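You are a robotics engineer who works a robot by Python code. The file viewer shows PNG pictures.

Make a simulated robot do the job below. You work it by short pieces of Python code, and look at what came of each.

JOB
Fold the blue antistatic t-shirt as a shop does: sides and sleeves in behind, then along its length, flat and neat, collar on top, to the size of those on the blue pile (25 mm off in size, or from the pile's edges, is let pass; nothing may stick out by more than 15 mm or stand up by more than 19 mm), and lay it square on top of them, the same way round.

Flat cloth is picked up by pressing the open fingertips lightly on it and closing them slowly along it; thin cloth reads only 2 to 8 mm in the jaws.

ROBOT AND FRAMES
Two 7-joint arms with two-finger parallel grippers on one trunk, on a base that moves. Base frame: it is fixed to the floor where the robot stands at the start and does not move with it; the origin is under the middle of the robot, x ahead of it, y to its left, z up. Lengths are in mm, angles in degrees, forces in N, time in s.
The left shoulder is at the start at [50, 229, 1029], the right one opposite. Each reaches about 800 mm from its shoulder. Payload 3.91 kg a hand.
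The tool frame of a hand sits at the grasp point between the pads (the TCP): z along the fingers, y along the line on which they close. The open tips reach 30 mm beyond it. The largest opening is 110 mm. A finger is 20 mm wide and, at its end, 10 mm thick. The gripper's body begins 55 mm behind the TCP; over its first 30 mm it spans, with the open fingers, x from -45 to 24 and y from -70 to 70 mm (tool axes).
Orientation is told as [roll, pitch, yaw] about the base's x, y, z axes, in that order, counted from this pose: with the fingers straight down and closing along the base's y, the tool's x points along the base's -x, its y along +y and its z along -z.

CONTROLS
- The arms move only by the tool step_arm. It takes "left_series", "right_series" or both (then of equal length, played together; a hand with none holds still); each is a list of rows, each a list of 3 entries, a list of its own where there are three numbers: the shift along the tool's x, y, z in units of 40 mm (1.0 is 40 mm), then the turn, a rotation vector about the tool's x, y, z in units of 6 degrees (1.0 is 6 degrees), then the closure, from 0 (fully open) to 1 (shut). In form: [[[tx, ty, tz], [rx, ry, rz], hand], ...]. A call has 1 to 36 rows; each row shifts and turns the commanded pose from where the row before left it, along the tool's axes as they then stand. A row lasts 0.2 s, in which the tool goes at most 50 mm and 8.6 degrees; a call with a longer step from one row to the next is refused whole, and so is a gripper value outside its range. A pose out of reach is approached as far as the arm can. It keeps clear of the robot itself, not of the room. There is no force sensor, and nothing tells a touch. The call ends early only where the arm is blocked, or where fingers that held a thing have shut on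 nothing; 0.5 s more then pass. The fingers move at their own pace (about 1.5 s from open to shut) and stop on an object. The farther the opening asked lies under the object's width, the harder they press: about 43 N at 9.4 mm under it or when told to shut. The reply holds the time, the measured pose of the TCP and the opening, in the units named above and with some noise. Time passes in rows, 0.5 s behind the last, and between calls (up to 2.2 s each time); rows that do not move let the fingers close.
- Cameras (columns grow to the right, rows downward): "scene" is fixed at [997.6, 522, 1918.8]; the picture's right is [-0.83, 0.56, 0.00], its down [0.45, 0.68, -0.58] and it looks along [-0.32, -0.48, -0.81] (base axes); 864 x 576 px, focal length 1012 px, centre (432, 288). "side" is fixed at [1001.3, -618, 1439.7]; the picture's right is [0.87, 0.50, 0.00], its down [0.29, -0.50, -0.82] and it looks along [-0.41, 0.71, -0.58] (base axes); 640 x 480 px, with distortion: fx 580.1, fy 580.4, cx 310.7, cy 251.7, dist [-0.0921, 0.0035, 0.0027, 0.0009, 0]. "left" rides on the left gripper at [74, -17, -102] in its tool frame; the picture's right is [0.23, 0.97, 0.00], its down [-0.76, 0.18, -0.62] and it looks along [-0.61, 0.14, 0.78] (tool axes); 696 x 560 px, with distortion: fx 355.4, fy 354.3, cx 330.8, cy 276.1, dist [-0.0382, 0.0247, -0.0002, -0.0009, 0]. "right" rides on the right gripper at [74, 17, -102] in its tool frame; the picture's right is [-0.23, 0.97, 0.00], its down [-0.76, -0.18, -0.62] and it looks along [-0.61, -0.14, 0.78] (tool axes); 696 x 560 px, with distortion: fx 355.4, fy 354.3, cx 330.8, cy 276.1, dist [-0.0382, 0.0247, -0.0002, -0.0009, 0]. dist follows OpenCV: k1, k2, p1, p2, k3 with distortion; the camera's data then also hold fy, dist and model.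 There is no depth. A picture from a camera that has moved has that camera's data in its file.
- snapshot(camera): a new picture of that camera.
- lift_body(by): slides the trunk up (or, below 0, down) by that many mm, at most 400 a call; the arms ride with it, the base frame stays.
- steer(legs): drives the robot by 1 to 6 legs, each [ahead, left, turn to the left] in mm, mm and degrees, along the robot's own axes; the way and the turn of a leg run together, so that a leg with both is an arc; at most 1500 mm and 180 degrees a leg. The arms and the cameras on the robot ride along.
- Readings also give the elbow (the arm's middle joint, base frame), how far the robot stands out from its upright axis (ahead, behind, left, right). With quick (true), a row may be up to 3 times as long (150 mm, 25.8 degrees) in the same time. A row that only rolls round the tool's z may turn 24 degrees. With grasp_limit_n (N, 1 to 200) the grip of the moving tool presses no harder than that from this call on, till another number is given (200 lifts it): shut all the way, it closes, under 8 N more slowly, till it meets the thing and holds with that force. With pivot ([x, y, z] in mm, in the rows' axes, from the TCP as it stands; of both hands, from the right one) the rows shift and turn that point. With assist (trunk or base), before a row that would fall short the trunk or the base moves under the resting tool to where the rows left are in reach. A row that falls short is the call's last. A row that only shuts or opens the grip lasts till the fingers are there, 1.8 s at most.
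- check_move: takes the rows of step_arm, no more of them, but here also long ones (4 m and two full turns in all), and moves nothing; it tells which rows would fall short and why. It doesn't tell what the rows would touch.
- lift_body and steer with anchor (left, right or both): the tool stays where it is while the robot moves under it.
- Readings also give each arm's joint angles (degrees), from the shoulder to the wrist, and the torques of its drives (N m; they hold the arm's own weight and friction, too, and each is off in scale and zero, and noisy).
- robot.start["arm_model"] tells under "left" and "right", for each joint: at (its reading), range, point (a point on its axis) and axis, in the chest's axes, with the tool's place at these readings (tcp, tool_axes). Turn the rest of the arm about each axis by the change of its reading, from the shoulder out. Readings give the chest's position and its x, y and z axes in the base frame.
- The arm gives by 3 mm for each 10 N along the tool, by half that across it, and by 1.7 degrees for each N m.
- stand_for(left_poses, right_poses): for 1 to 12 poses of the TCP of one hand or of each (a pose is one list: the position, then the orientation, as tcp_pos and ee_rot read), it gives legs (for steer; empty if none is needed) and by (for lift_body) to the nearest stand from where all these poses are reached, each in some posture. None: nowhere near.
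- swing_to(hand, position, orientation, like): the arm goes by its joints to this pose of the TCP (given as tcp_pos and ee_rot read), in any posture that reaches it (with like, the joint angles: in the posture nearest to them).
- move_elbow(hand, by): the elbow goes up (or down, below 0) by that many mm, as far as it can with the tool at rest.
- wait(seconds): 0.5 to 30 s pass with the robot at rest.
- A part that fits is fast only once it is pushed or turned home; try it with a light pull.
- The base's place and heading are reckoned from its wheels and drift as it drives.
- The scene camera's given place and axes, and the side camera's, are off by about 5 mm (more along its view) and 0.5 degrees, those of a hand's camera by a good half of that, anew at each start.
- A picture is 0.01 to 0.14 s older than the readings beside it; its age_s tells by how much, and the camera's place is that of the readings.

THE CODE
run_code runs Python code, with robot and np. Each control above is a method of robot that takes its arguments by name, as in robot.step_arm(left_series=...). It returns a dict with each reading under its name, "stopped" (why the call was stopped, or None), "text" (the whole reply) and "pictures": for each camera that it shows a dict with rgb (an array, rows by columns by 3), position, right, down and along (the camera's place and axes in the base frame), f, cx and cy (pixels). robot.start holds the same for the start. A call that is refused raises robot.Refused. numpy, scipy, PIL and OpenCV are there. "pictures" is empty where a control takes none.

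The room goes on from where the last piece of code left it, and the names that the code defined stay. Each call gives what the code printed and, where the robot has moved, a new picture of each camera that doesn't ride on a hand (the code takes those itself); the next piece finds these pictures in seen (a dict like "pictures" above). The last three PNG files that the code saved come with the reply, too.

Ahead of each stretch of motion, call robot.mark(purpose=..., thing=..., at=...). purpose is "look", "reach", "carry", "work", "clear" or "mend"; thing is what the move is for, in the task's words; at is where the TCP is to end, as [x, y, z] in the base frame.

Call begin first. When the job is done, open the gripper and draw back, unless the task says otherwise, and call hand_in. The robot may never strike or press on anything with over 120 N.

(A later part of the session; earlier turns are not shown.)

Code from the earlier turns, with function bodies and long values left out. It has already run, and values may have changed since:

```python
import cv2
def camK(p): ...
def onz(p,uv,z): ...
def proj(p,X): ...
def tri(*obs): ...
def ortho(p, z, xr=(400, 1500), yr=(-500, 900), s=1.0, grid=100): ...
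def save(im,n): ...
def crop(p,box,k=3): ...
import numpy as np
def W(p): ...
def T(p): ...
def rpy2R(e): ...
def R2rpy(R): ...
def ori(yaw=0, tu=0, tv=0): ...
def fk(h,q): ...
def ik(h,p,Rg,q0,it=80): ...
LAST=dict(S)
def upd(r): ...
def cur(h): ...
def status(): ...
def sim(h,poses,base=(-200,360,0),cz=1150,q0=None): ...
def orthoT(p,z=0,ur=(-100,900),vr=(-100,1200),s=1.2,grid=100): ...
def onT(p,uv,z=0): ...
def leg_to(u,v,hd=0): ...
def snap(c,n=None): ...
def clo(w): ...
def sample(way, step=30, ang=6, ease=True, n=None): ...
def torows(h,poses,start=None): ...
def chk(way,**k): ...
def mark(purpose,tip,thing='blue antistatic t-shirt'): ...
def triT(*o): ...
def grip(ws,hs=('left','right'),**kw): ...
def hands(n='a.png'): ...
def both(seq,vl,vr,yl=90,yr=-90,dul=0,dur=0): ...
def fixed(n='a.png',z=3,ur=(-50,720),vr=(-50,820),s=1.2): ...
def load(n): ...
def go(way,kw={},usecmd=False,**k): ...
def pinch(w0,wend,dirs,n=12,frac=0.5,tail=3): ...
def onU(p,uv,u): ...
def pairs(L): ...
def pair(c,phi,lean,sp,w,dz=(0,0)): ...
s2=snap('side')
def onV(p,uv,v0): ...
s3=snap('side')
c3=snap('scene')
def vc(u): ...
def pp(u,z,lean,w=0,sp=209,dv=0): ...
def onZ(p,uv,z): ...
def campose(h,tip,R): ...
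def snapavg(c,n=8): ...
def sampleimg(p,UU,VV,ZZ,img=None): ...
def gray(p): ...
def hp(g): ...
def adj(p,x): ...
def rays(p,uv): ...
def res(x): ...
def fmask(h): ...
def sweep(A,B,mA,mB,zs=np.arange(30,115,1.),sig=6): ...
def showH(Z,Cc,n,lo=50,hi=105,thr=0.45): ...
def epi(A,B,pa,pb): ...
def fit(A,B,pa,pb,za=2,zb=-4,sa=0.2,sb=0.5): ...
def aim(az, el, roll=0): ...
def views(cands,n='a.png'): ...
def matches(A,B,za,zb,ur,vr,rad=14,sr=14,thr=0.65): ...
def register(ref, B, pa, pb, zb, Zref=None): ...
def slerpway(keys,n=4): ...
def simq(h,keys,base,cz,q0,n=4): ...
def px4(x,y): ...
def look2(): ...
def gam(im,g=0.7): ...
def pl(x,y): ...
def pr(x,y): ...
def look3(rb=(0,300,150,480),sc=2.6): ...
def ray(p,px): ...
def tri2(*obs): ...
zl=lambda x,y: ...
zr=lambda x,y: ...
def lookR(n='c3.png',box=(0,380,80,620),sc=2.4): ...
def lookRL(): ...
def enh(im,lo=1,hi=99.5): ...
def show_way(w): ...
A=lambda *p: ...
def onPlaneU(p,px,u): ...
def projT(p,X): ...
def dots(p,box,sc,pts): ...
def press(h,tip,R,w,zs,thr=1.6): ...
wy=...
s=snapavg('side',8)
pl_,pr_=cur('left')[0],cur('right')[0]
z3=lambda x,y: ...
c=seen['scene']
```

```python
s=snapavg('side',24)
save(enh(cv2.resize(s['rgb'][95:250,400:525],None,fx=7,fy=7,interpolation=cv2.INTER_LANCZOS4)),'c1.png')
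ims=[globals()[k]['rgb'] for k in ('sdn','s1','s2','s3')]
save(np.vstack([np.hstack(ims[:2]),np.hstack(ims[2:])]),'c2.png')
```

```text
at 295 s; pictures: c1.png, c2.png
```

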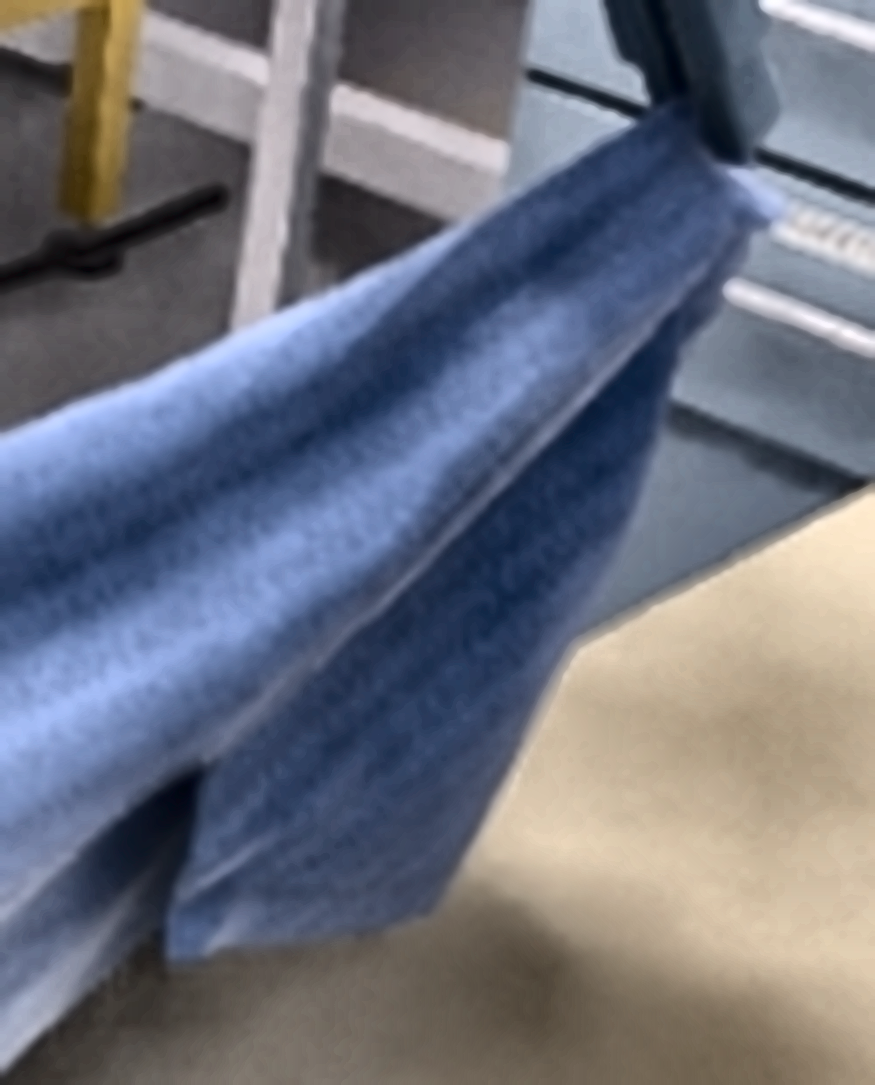

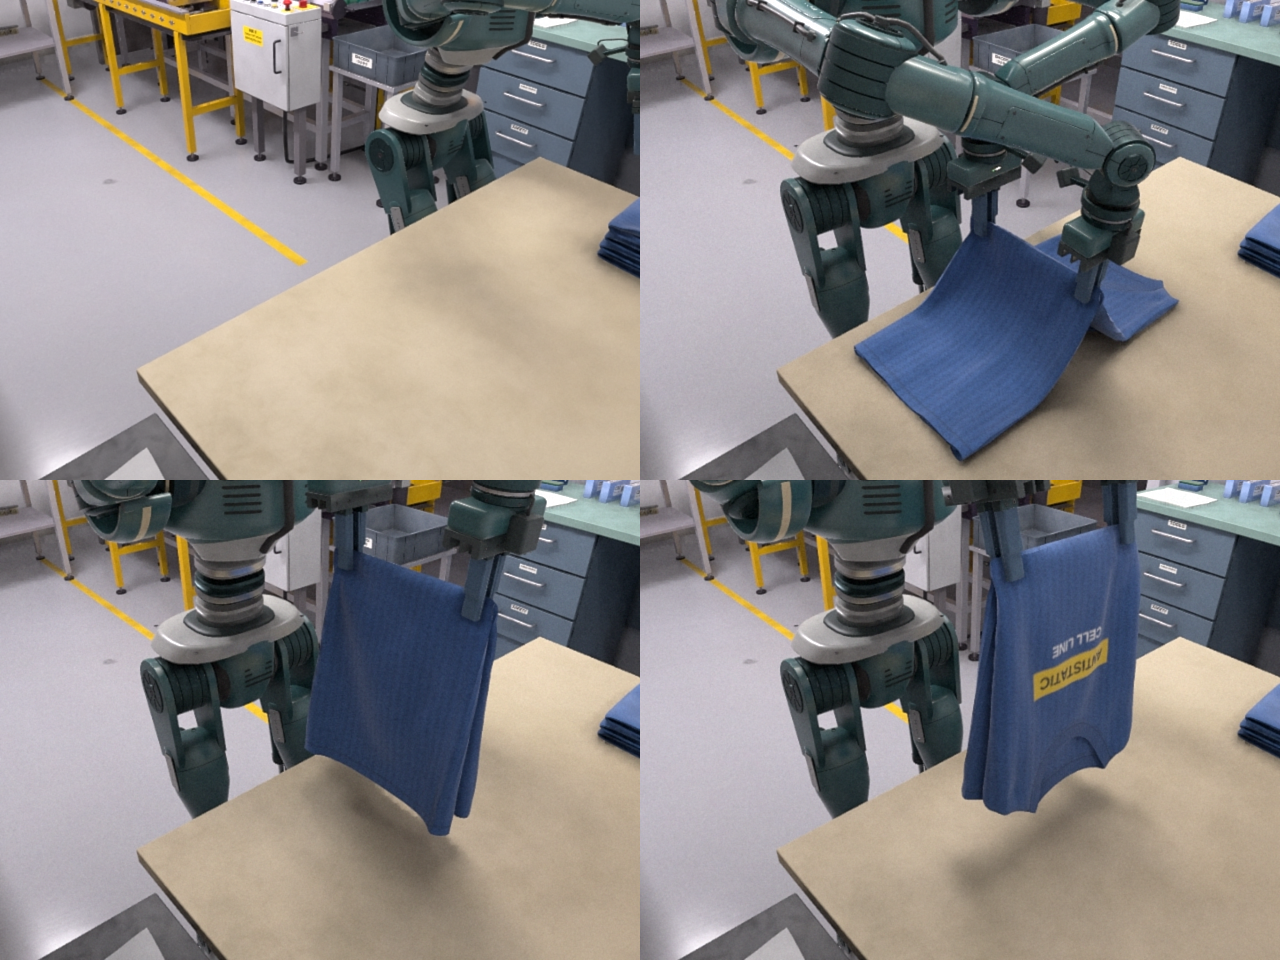

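```python
mark('work',(350,684,13))
seq=[(140,207,5),(200,172,-3),(272,98,-14),(325,40,-22),(349,13,-24)]
wy={'left':[((u,684,z),ori(-90,t,27),1.0) for u,z,t in seq],
    'right':[((u-(0,0,3,6,8)[i],68,z+4),ori(90,t,-6),1.0) for i,(u,z,t) in enumerate(seq)]}
chk(wy,step=22)
```

```text
18 rows: every row is in reach
at 295 s; pictures: scene, side
```

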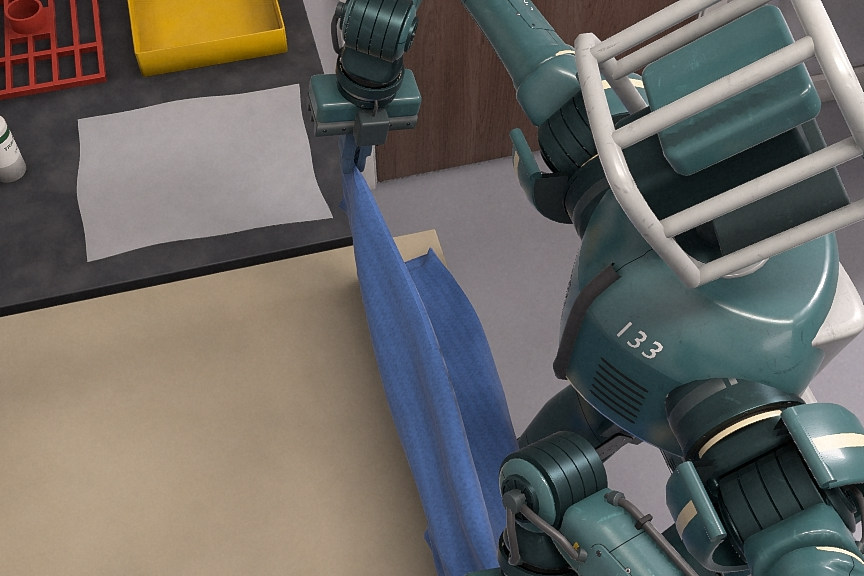

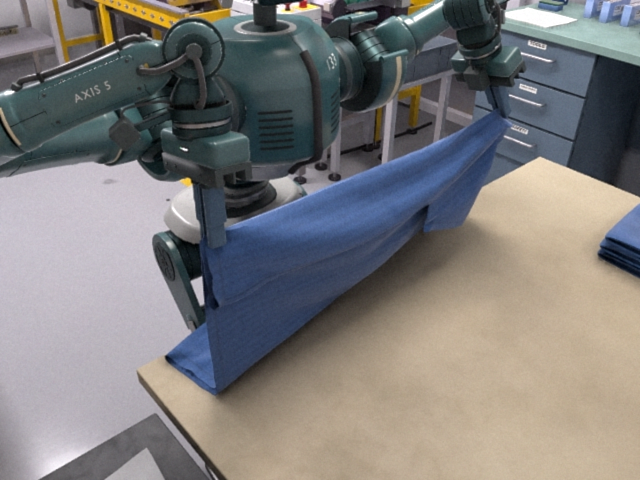

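```python
def farway(seq): return {'left':[((u,684,z),ori(-90,t,27),1.0) for u,z,t,d in seq],'right':[((u-d,68,z+4),ori(90,t,-6),1.0) for u,z,t,d in seq]}
r=go(farway([(140,207,5,0),(200,172,-3,0),(250,122,-10,2)]),step=20)
s=snapavg('side',8)
save(gam(cv2.resize(s['rgb'][130:480,280:640],None,fx=3,fy=3,interpolation=cv2.INTER_CUBIC)),'c1.png')
```

```text
left tip [250.4 683.5 122.9] z [-0.16  0.46 -0.88] -x [-0.04 -0.89 -0.46] w 3.1 q [117.3, 39.6, -125.3, 97.7, 98.6, -98.2, -40.7] tq [14.14, -1.74, 5.0, -3.15, -0.4, -0.46, 0.25] elb [ 82. 785. 405.]
right tip [248.4  68.5 125.9] z [-0.17 -0.1  -0.98] -x [-0.01  0.99 -0.1 ] w 3.6 q [112.4, 51.7, -113.4, 96.3, 105.0, -94.5, -49.3] tq [8.9, -1.36, 9.69, -1.77, 0.03, -0.51, -0.03] elb [ 47. -90. 372.]
chest [-196.2  371.4  301.1] base [421.9, 188.0, -18.9] t 297.5 stopped None
at 298 s; pictures: scene, side, c1.png
```

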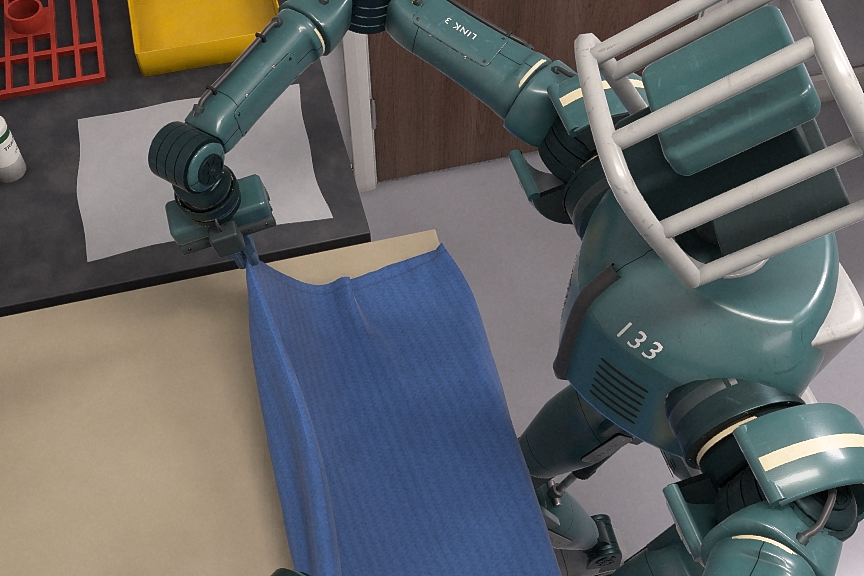

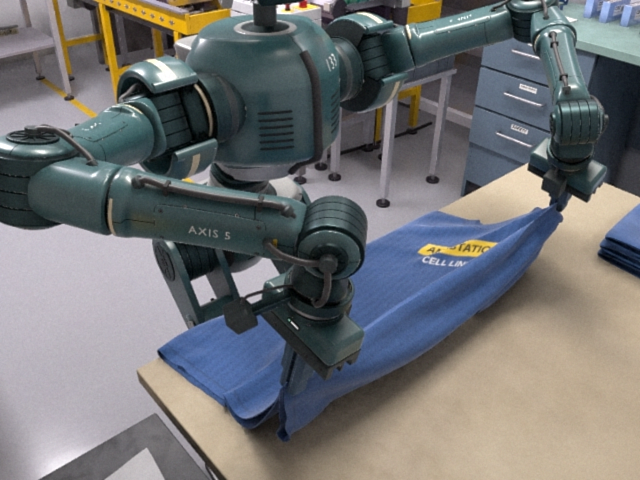

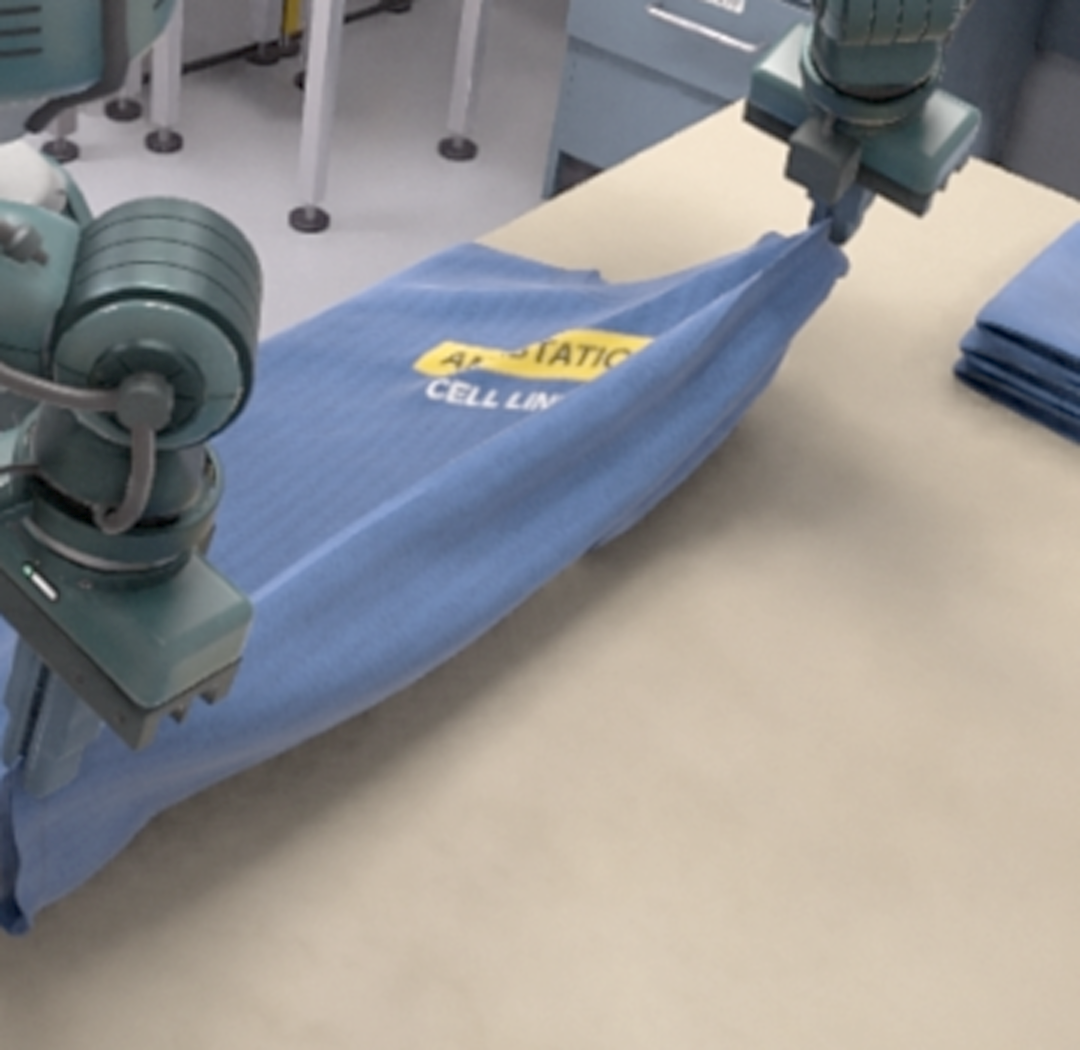

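```python
wy=farway([(296,90,-16,0),(336,38,-21,1),(351,13,-23,3)])
chk(wy,step=16)
r=go(wy,step=16)
fixed('c1.png',5,(-60,480),(0,820),0.8)
a,b=hands('c2.png')
```

```text
12 rows: every row is in reach
left tip [350.6 684.2  12.5] z [-0.38  0.45 -0.81] -x [-0.09 -0.89 -0.45] w 3.1 q [89.6, 13.8, -125.0, 37.3, 100.8, -100.5, -70.0] tq [17.74, -0.04, 2.25, -3.78, -0.41, -0.2, 0.27] elb [159. 658. 288.]
right tip [348.1  68.6  17.4] z [-0.39 -0.1  -0.92] -x [-0.02  0.99 -0.1 ] w 3.6 q [89.6, 22.5, -114.2, 38.7, 108.9, -98.6, -76.3] tq [12.16, 0.4, 5.51, -2.37, -0.04, -0.48, 0.01] elb [147.  40. 291.]
chest [-196.3  371.3  301.4] base [421.9, 188.0, -18.9] t 301.2 stopped None
at 301 s; pictures: scene, side, c1.png, c2.png
```

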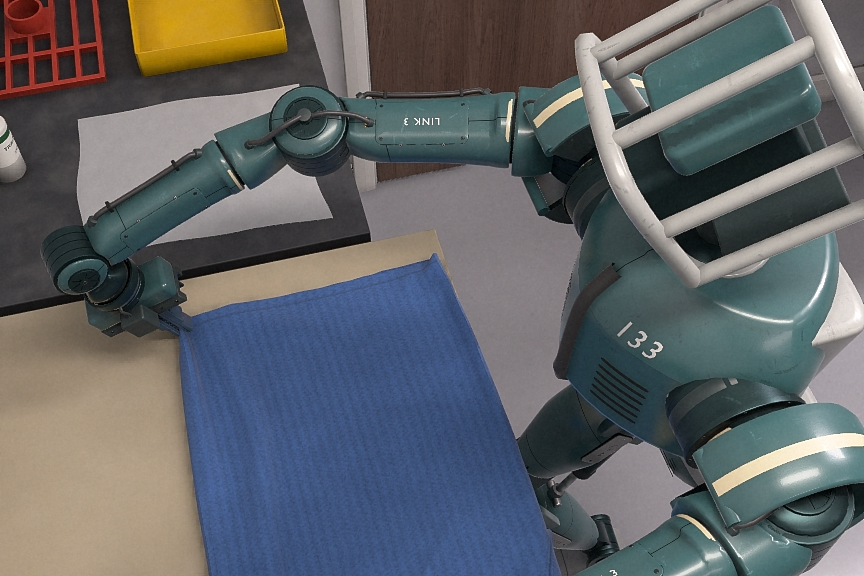

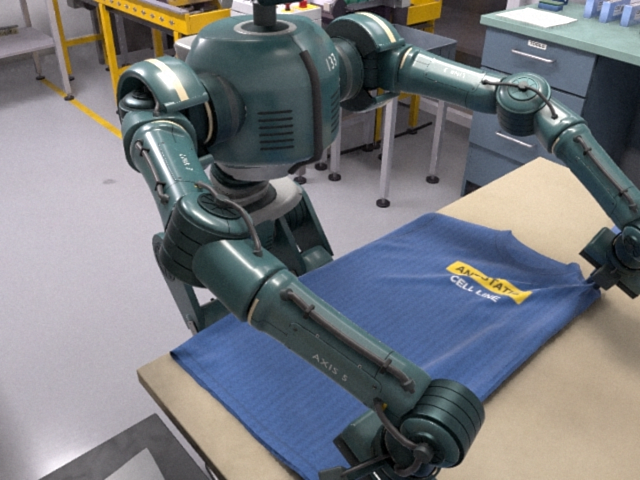

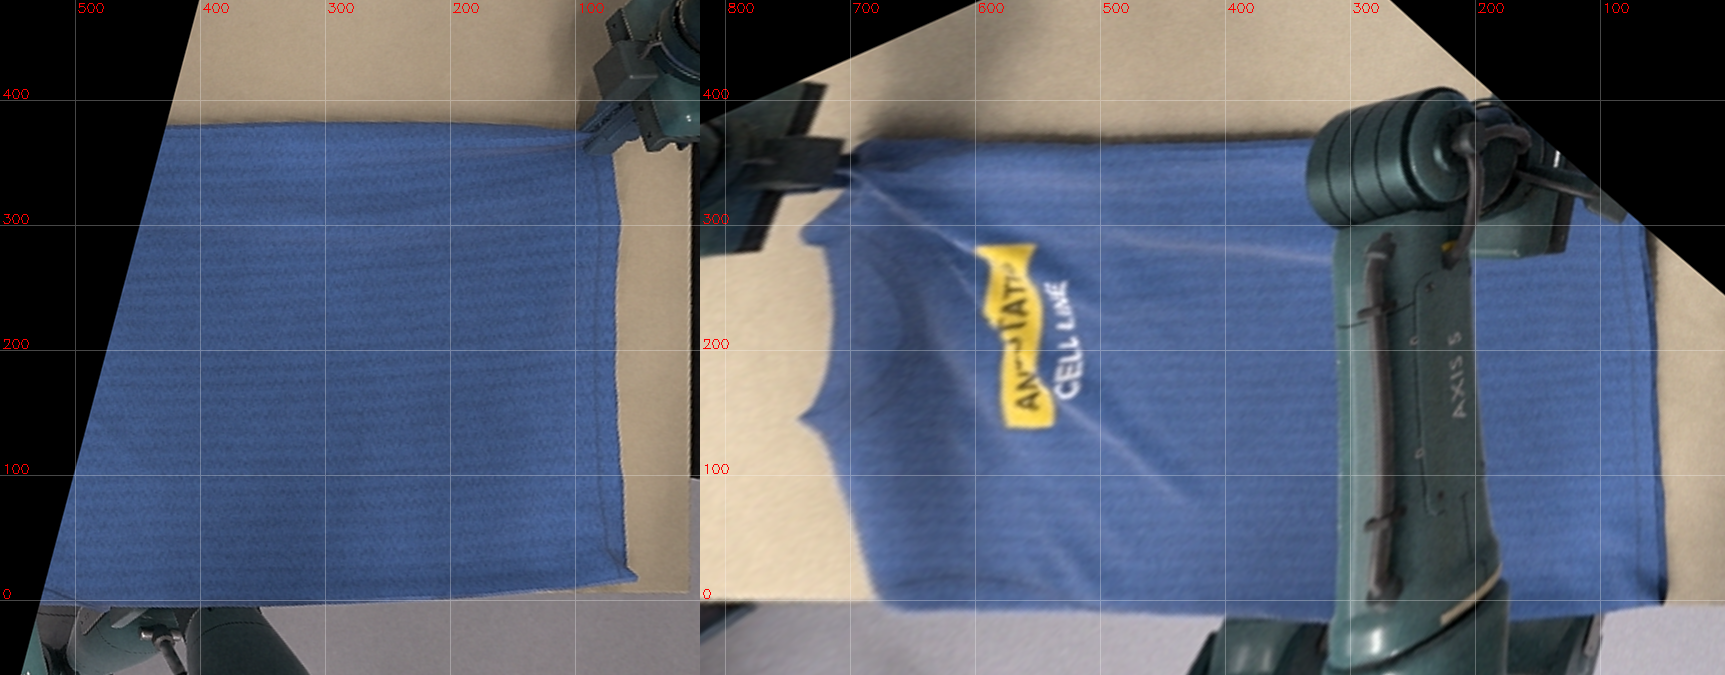

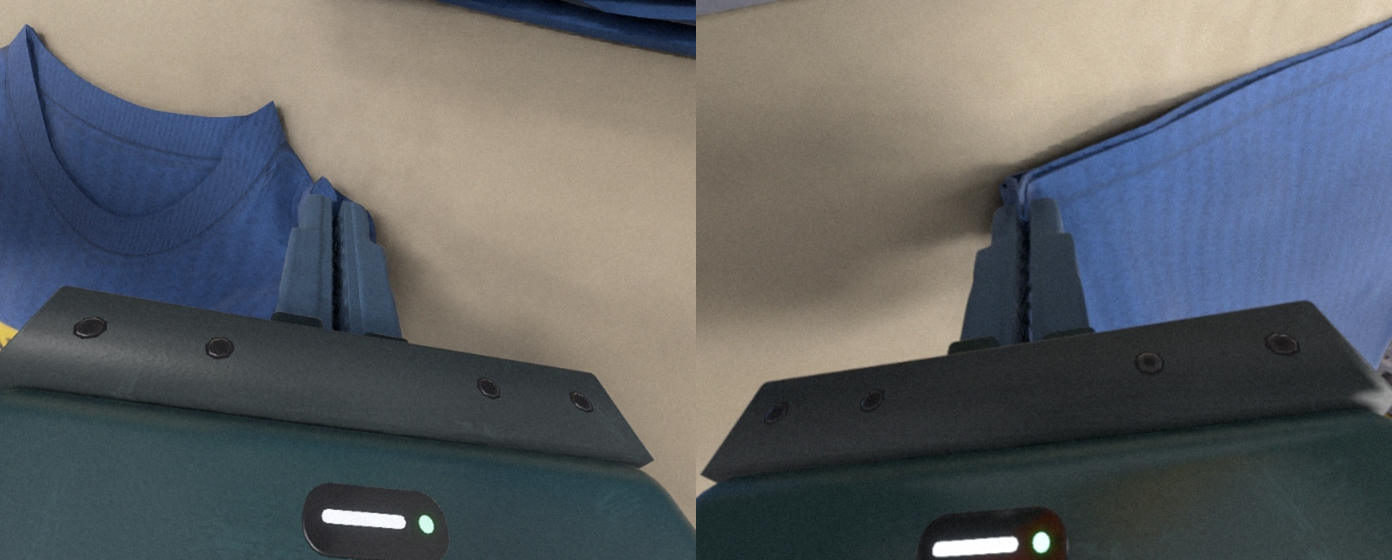

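```python
mark('clear',(356,684,45))
r=go({'left':[((352,684,17),ori(-90,-23,27),clo(24)),((358,684,32),ori(-90,-14,18),clo(28)),((358,684,50),ori(-90,0,5),clo(28))],
      'right':[((349,68,21),ori(90,-23,-6),clo(24)),((356,68,37),ori(90,-14,-3),clo(28)),((358,68,54),ori(90,0,0),clo(28))]},step=7)
a,b=snapavg('left',8),snapavg('right',8)
save(gam(np.hstack([cv2.resize(a['rgb'][40:330,100:480],None,fx=2.3,fy=2.3,interpolation=cv2.INTER_CUBIC),cv2.resize(b['rgb'][40:330,180:560],None,fx=2.3,fy=2.3,interpolation=cv2.INTER_CUBIC)])),'c2.png')
s=snapavg('side',8)
save(gam(cv2.resize(s['rgb'][200:420,420:640],None,fx=5,fy=5,interpolation=cv2.INTER_CUBIC)),'c1.png')
```

```text
left tip [358.6 684.7  50. ] z [-0.    0.08 -1.  ] -x [ 0.   -1.   -0.08] w 28.5 q [103.1, 40.9, -118.4, 74.4, 101.1, -76.5, -59.7] tq [15.99, -2.37, 5.62, -3.3, -0.05, -0.11, 0.2] elb [ 96. 790. 347.]
right tip [358.7  68.4  54.3] z [ 0.   -0.01 -1.  ] -x [-0.    1.   -0.01] w 26.4 q [100.8, 42.5, -113.3, 74.2, 101.9, -77.2, -61.3] tq [10.17, -0.62, 8.58, -2.04, 0.08, -0.16, -0.07] elb [ 92. -54. 338.]
chest [-196.2  371.6  300.2] base [421.9, 188.0, -18.9] t 303.6 stopped None
at 304 s; pictures: scene, side, c2.png, c1.png
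```

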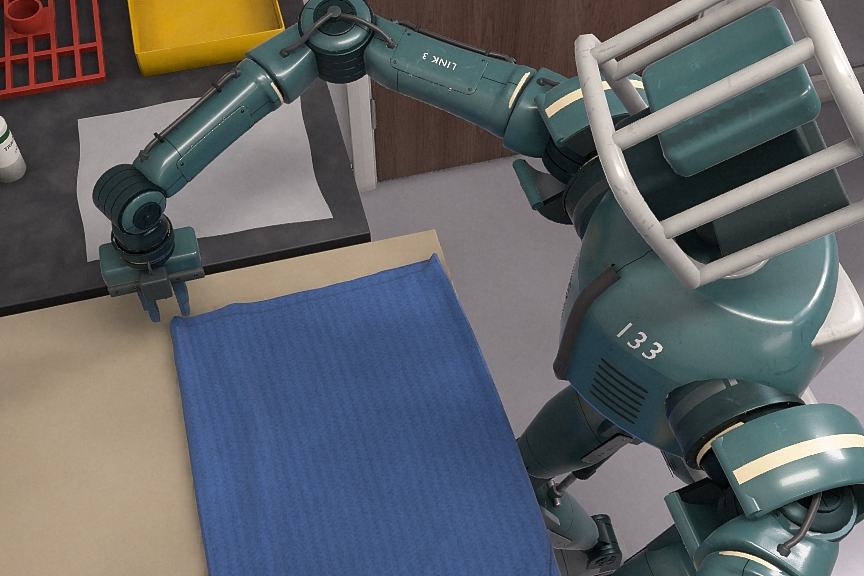

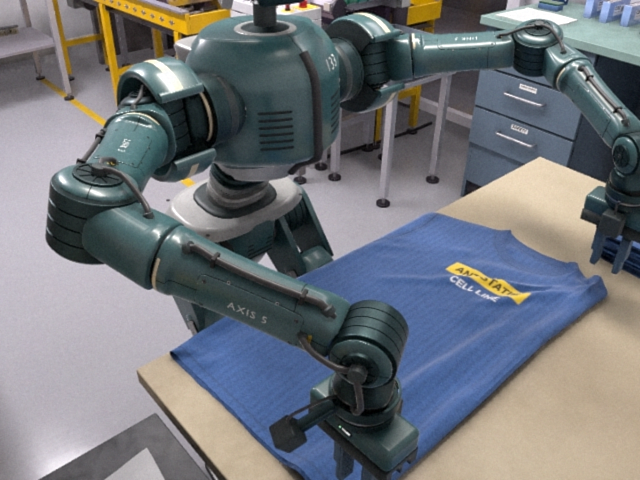

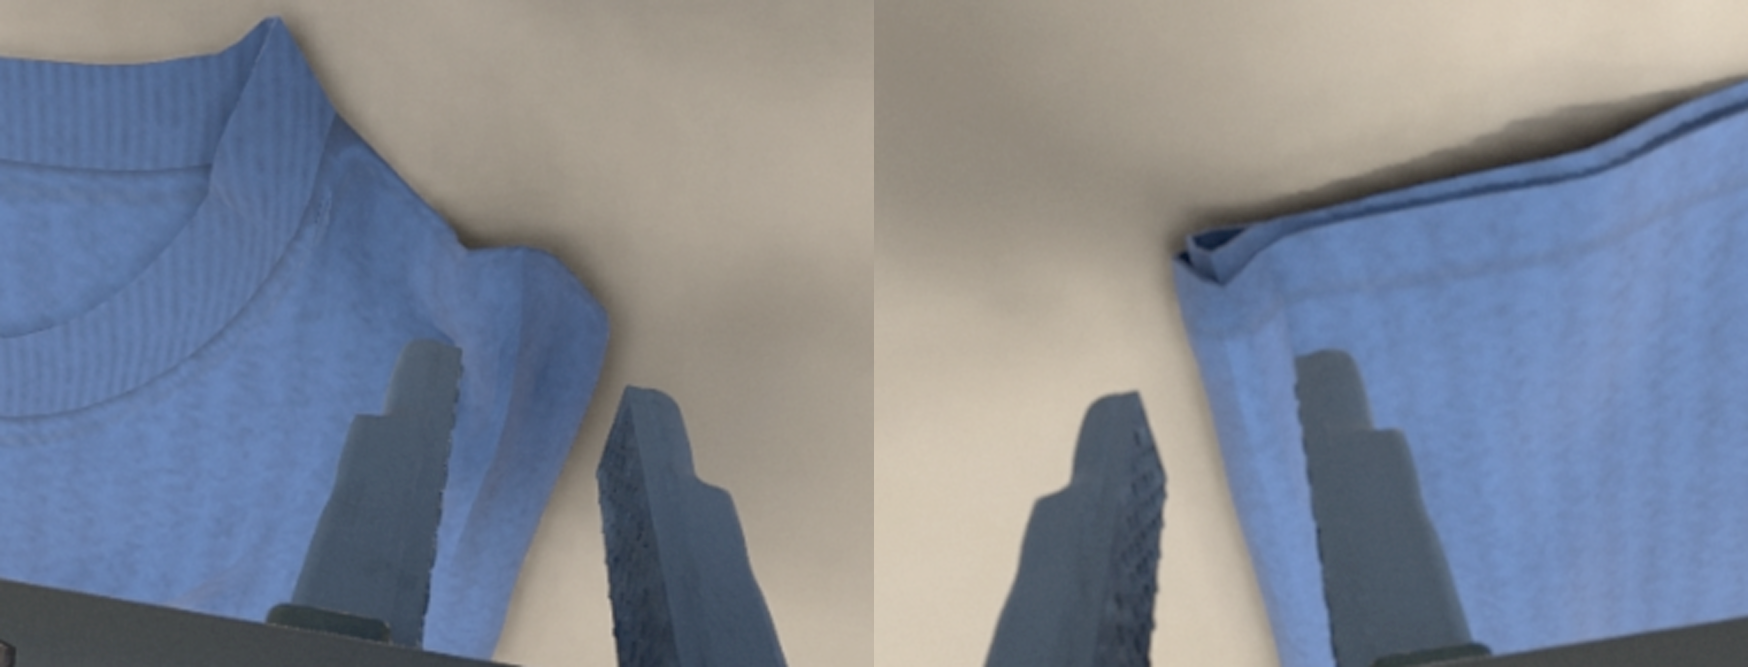

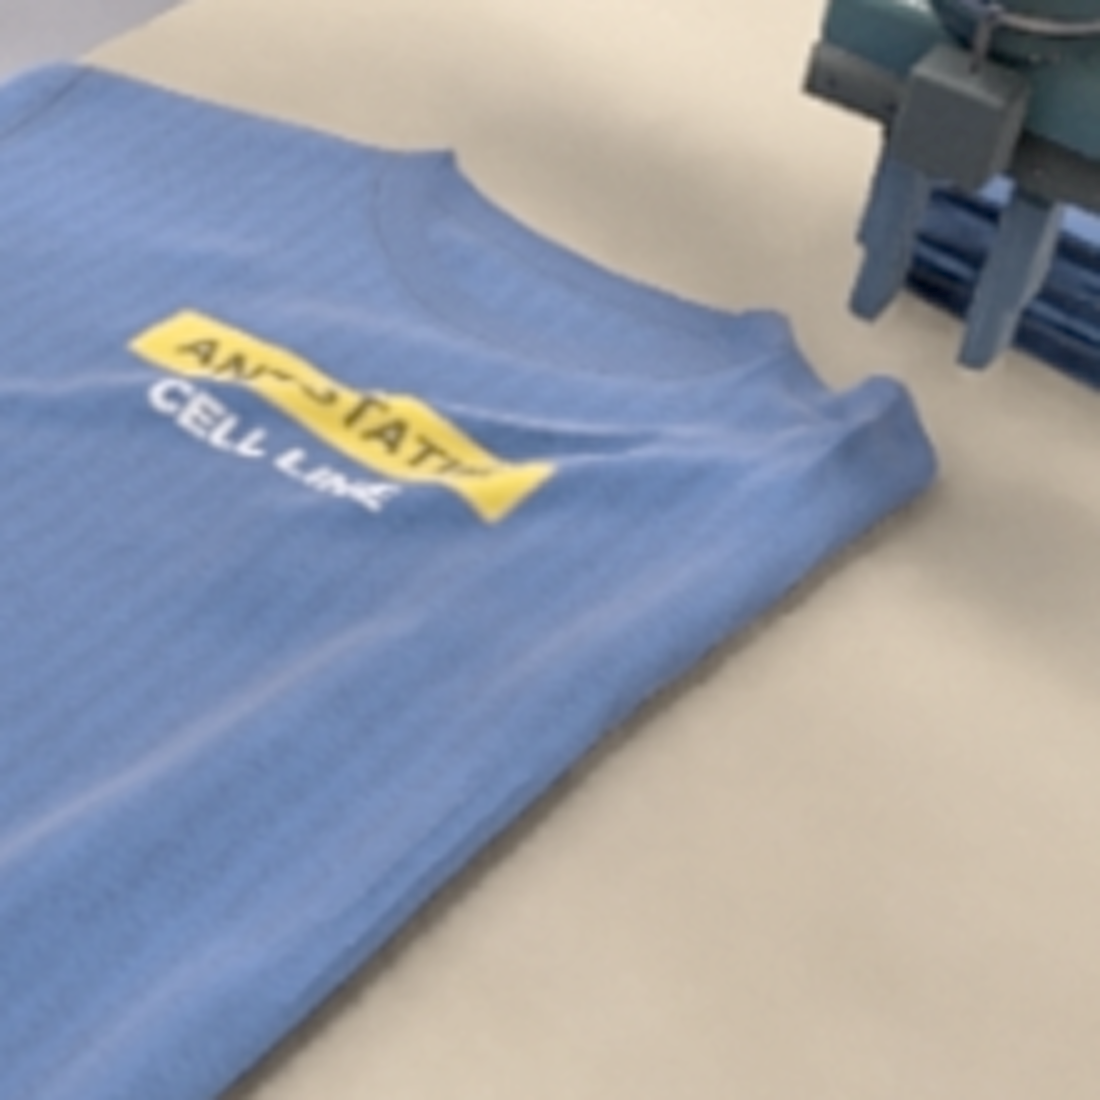

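```python
La,Ra=a,b
save(gam(orthoT(La,8,(180,420),(640,780),s=0.25,grid=10)),'c2.png')
save(gam(orthoT(Ra,8,(200,420),(20,140),s=0.25,grid=10)),'c3.png')
zl=lambda x,y:(100+x/2.3,40+y/2.3); zs=lambda x,y:(420+x/5,200+y/5)
for n,pl0,ps in (('collar tip',(277,17),(785,315)),('valley',(467,247),(828,392)),('ridge',(535,250),(890,378)),('edge',(610,320),(937,465))):
    print(n,tri2((La,zl(*pl0)),(s,zs(*ps))))
```

```text
collar tip (array([297.4, 734.4,   9. ]), [1.8, 1.8])
valley (array([335.8, 700.9,  11.1]), [5.3, 5.3])
ridge (array([350.7, 707.2,  24.2]), [3.3, 3.3])
edge (array([375.7, 693.6,   8.8]), [0.7, 0.7])
at 304 s; pictures: c2.png, c3.png
```

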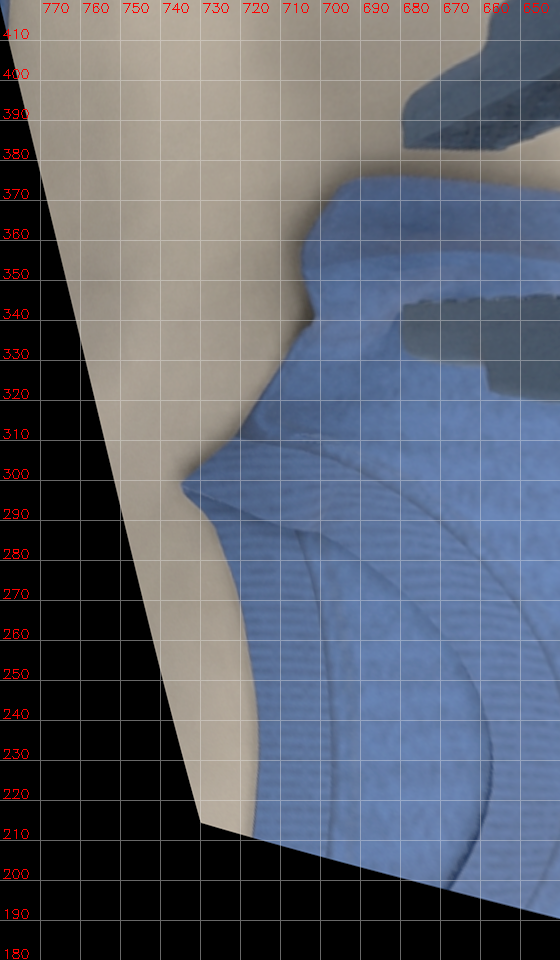

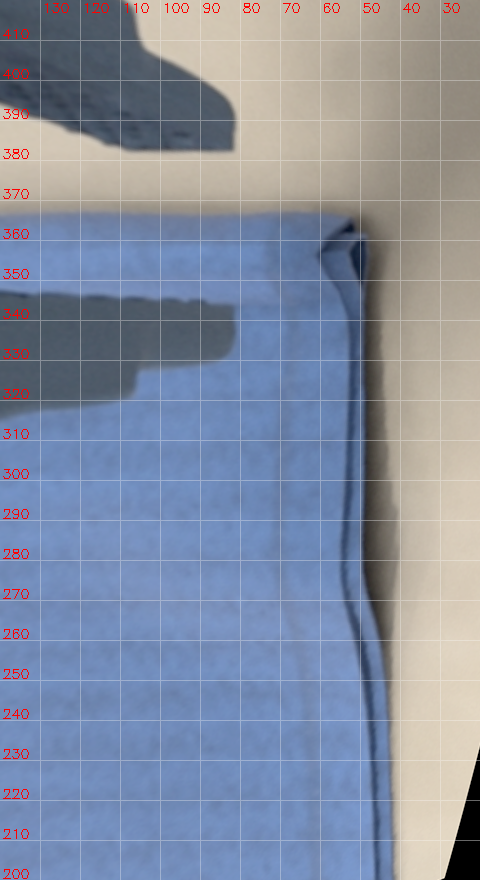

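```python
save(gam(cv2.resize(s3['rgb'][0:360,280:540],None,fx=3.2,fy=3.2,interpolation=cv2.INTER_CUBIC),0.6),'c1.png')
save(gam(cv2.resize(s2['rgb'][0:380,270:560],None,fx=3.2,fy=3.2,interpolation=cv2.INTER_CUBIC),0.6),'c2.png')
save(gam(cv2.resize(c3['rgb'],None,fx=1.3,fy=1.3,interpolation=cv2.INTER_CUBIC),0.7),'c3.png')
for n,px in dict(topL=(350,95),topR=(495,65),botL=(344,318),botR=(490,268),hemL=(323,315),tipL=(395,332),tipR=(464,288)).items(): print(n,[onPlaneU(s3,px,u).tolist() for u in (200,220,240)])
```

```text
topL [[200.0, 215.0, 426.0], [220.0, 195.0, 436.0], [240.0, 175.0, 447.0]]
topR [[200.0, 486.0, 405.0], [220.0, 453.0, 416.0], [240.0, 420.0, 427.0]]
botL [[200.0, 220.0, 112.0], [220.0, 200.0, 137.0], [240.0, 180.0, 163.0]]
botR [[200.0, 589.0, 15.0], [220.0, 551.0, 45.0], [240.0, 513.0, 75.0]]
hemL [[200.0, 181.0, 140.0], [220.0, 163.0, 164.0], [240.0, 145.0, 188.0]]
tipL [[200.0, 335.0, 15.0], [220.0, 309.0, 45.0], [240.0, 283.0, 76.0]]
tipR [[200.0, 513.0, 9.0], [220.0, 479.0, 39.0], [240.0, 444.0, 70.0]]
at 304 s; pictures: c1.png, c2.png, c3.png
```

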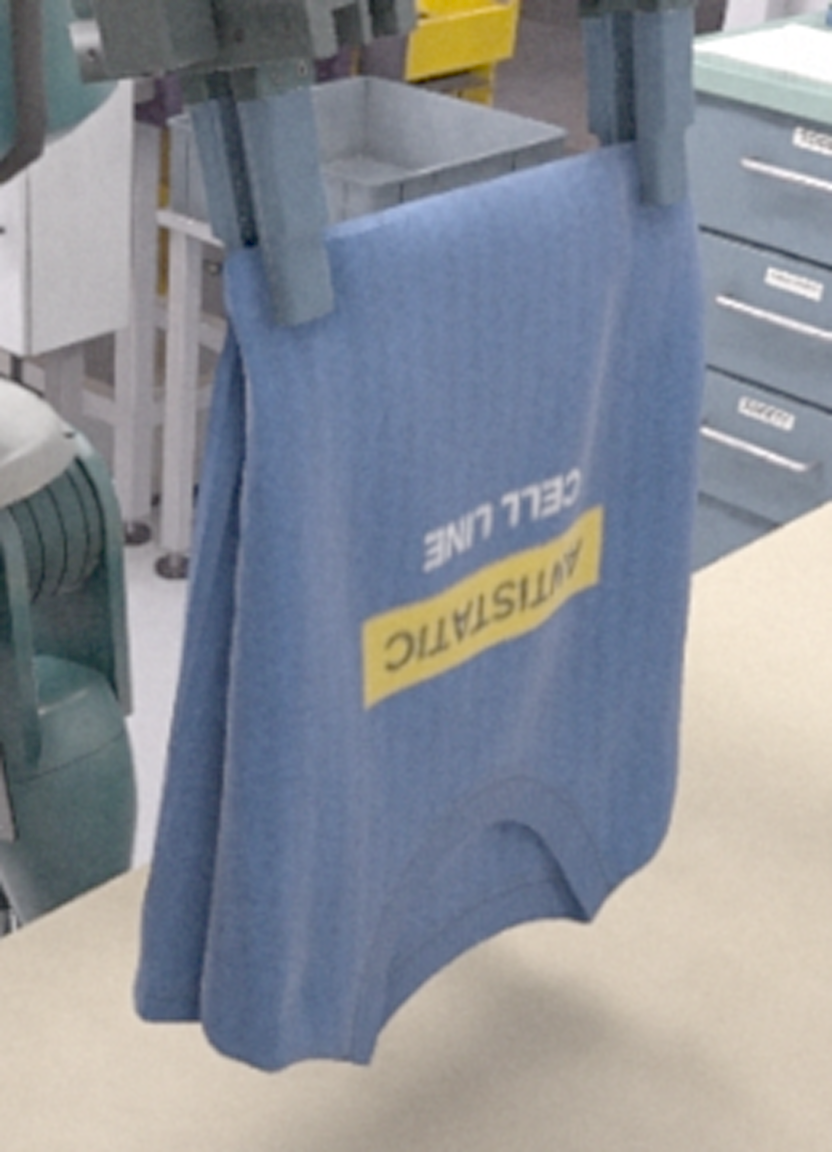

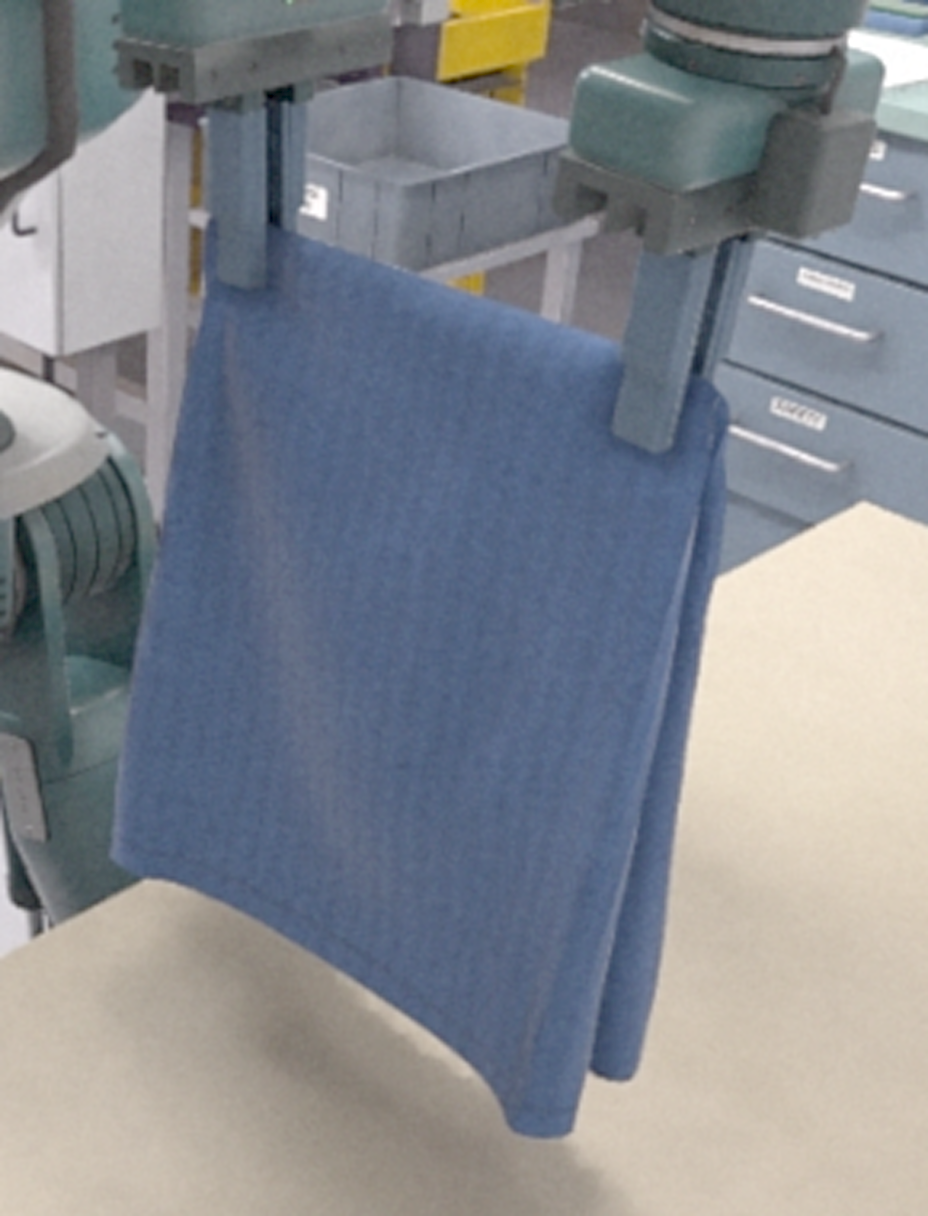

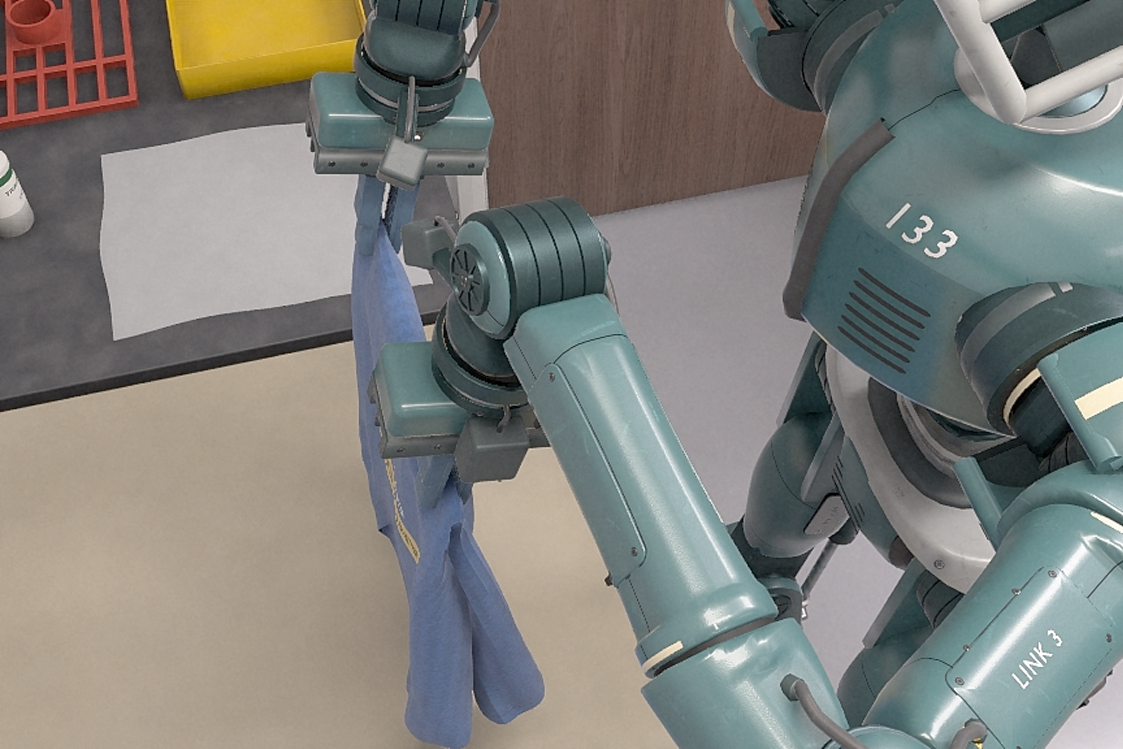

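```python
B=(-196,371.5,0)
def K(h,u,z,t,tv=0,v=None): return (A(u,(695 if h=='left' else 58) if v is None else v,z),ori(-90,t,tv) if h=='left' else ori(90,t,-tv))
for h in ('left','right'):
    q=simq(h,[cur(h),K(h,200,60,0),K(h,93,30,0),K(h,93,0,0),K(h,200,110,5),K(h,340,265,10)],B,300,LAST[h+'_joint angles'])
    print(' trunk up')
    q=simq(h,[K(h,340,445,10),K(h,130,500,20),K(h,245,360,10),K(h,365,255,0),K(h,300,190,8),K(h,210,90,20),K(h,105,12,28)],B,480,q)
```

```text
left [200. 695.  60.] [ 114.   69. -123.  116.   94.  -78.  -46.] 0.0 0.0 elbow [-26. 884. 343.]
left [ 93. 695.  30.] [ 114.   87. -127.  137.   82.  -80.  -40.] 0.0 0.0 elbow [-111.  909.  303.]
left [ 93. 695.   0.] [ 110.   85. -130.  135.   77.  -75.  -39.] 0.1 0.0 elbow [-103.  908.  302.]
left [200. 695. 110.] [ 122.   72. -120.  120.   94.  -82.  -45.] 0.0 0.0 elbow [-47. 891. 349.]
left [340. 695. 265.] [ 126.   49. -112.   80.  107.  -91.  -62.] 0.0 0.0 elbow [ 35. 821. 422.]
 trunk up
left [130. 695. 500.] [ 152.   78. -105.  125.  113. -106.  -41.] 0.1 0.0 elbow [-102.  900.  552.]
left [245. 695. 360.] [ 129.   67. -119.  111.  100.  -85.  -49.] 0.0 0.0 elbow [-31. 878. 560.]
left [365. 695. 255.] [ 106.   42. -120.   71.  108.  -76.  -66.] 0.1 0.0 elbow [ 89. 795. 539.]
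left [300. 695. 190.] [ 107.   56. -127.   98.   92.  -61.  -50.] 0.0 0.0 elbow [ 38. 847. 524.]
left [210. 695.  90.] [  95.   68. -134.  118.   47.  -45.  -19.] 0.0 0.0 elbow [-16. 883. 476.]
left [105. 695.  12.] [  68.   73. -134.  123.   -5.  -47.   15.] 0.0 0.0 elbow [-53. 892. 427.]
right [200.  58.  60.] [ 110.   68. -118.  116.   93.  -79.  -44.] 0.0 0.0 elbow [ -20. -139.  337.]
right [93. 58. 30.] [ 110.   85. -123.  138.   82.  -80.  -37.] 0.0 0.0 elbow [-101. -165.  305.]
right [93. 58.  0.] [ 106.   83. -126.  136.   77.  -75.  -36.] 0.1 0.0 elbow [ -93. -164.  303.]
right [200.  58. 110.] [ 117.   72. -115.  120.   94.  -83.  -43.] 0.0 0.0 elbow [ -39. -146.  345.]
right [340.  58. 265.] [ 123.   48. -107.   81.  105.  -93.  -60.] 0.0 0.0 elbow [ 42. -77. 415.]
 trunk up
right [130.  58. 500.] [ 147.   77.  -99.  126.  113. -106.  -38.] 0.1 0.0 elbow [ -94. -155.  554.]
right [245.  58. 360.] [ 124.   66. -112.  112.   99.  -86.  -47.] 0.0 0.0 elbow [ -24. -134.  553.]
right [365.  58. 255.] [ 104.   42. -115.   72.  105.  -79.  -64.] 0.1 0.0 elbow [ 91. -53. 529.]
right [300.  58. 190.] [ 103.   56. -121.   98.   89.  -63.  -48.] 0.0 0.0 elbow [  39. -105.  513.]
right [210.  58.  90.] [  91.   68. -130.  119.   46.  -48.  -19.] 0.0 0.0 elbow [ -14. -139.  469.]
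right [105.  58.  12.] [  65.   72. -131.  124.   -4.  -49.   15.] 0.0 0.0 elbow [ -50. -147.  420.]
at 304 s; pictures: none, as the robot has not moved
```

```python
mark('reach',(90,693,0))
r=go({'left':[((220,690,62),ori(-90),clo(45)),((95,692,36),ori(-90),clo(50))],'right':[((225,62,66),ori(90),clo(45)),((99,58,40),ori(90),clo(50))]},step=30)
La,Ra=snapavg('left',8),snapavg('right',8)
save(gam(orthoT(La,3,(-40,260),(640,800),s=0.3,grid=10)),'c2.png')
save(gam(orthoT(Ra,3,(-40,260),(0,140),s=0.3,grid=10)),'c3.png')
```

```text
left tip [ 95.  691.3  35.3] z [ 0. -0. -1.] -x [-0.01 -1.    0.  ] w 48.5 q [112.6, 86.4, -124.2, 136.9, 82.4, -80.8, -39.5] tq [6.81, -4.11, 4.99, -1.01, 0.03, -0.08, 0.17] elb [-108.  909.  305.]
right tip [98.5 57.  39.9] z [-0.  0. -1.] -x [-0.  1.  0.] w 48.4 q [107.7, 84.7, -118.2, 136.5, 83.6, -81.5, -38.3] tq [4.47, -1.38, 7.74, 0.71, 0.08, -0.13, -0.05] elb [-100. -165.  306.]
chest [-196.   371.3  301.4] base [421.9, 188.0, -18.9] t 306.3 stopped None
at 306 s; pictures: scene, side, c2.png, c3.png
```

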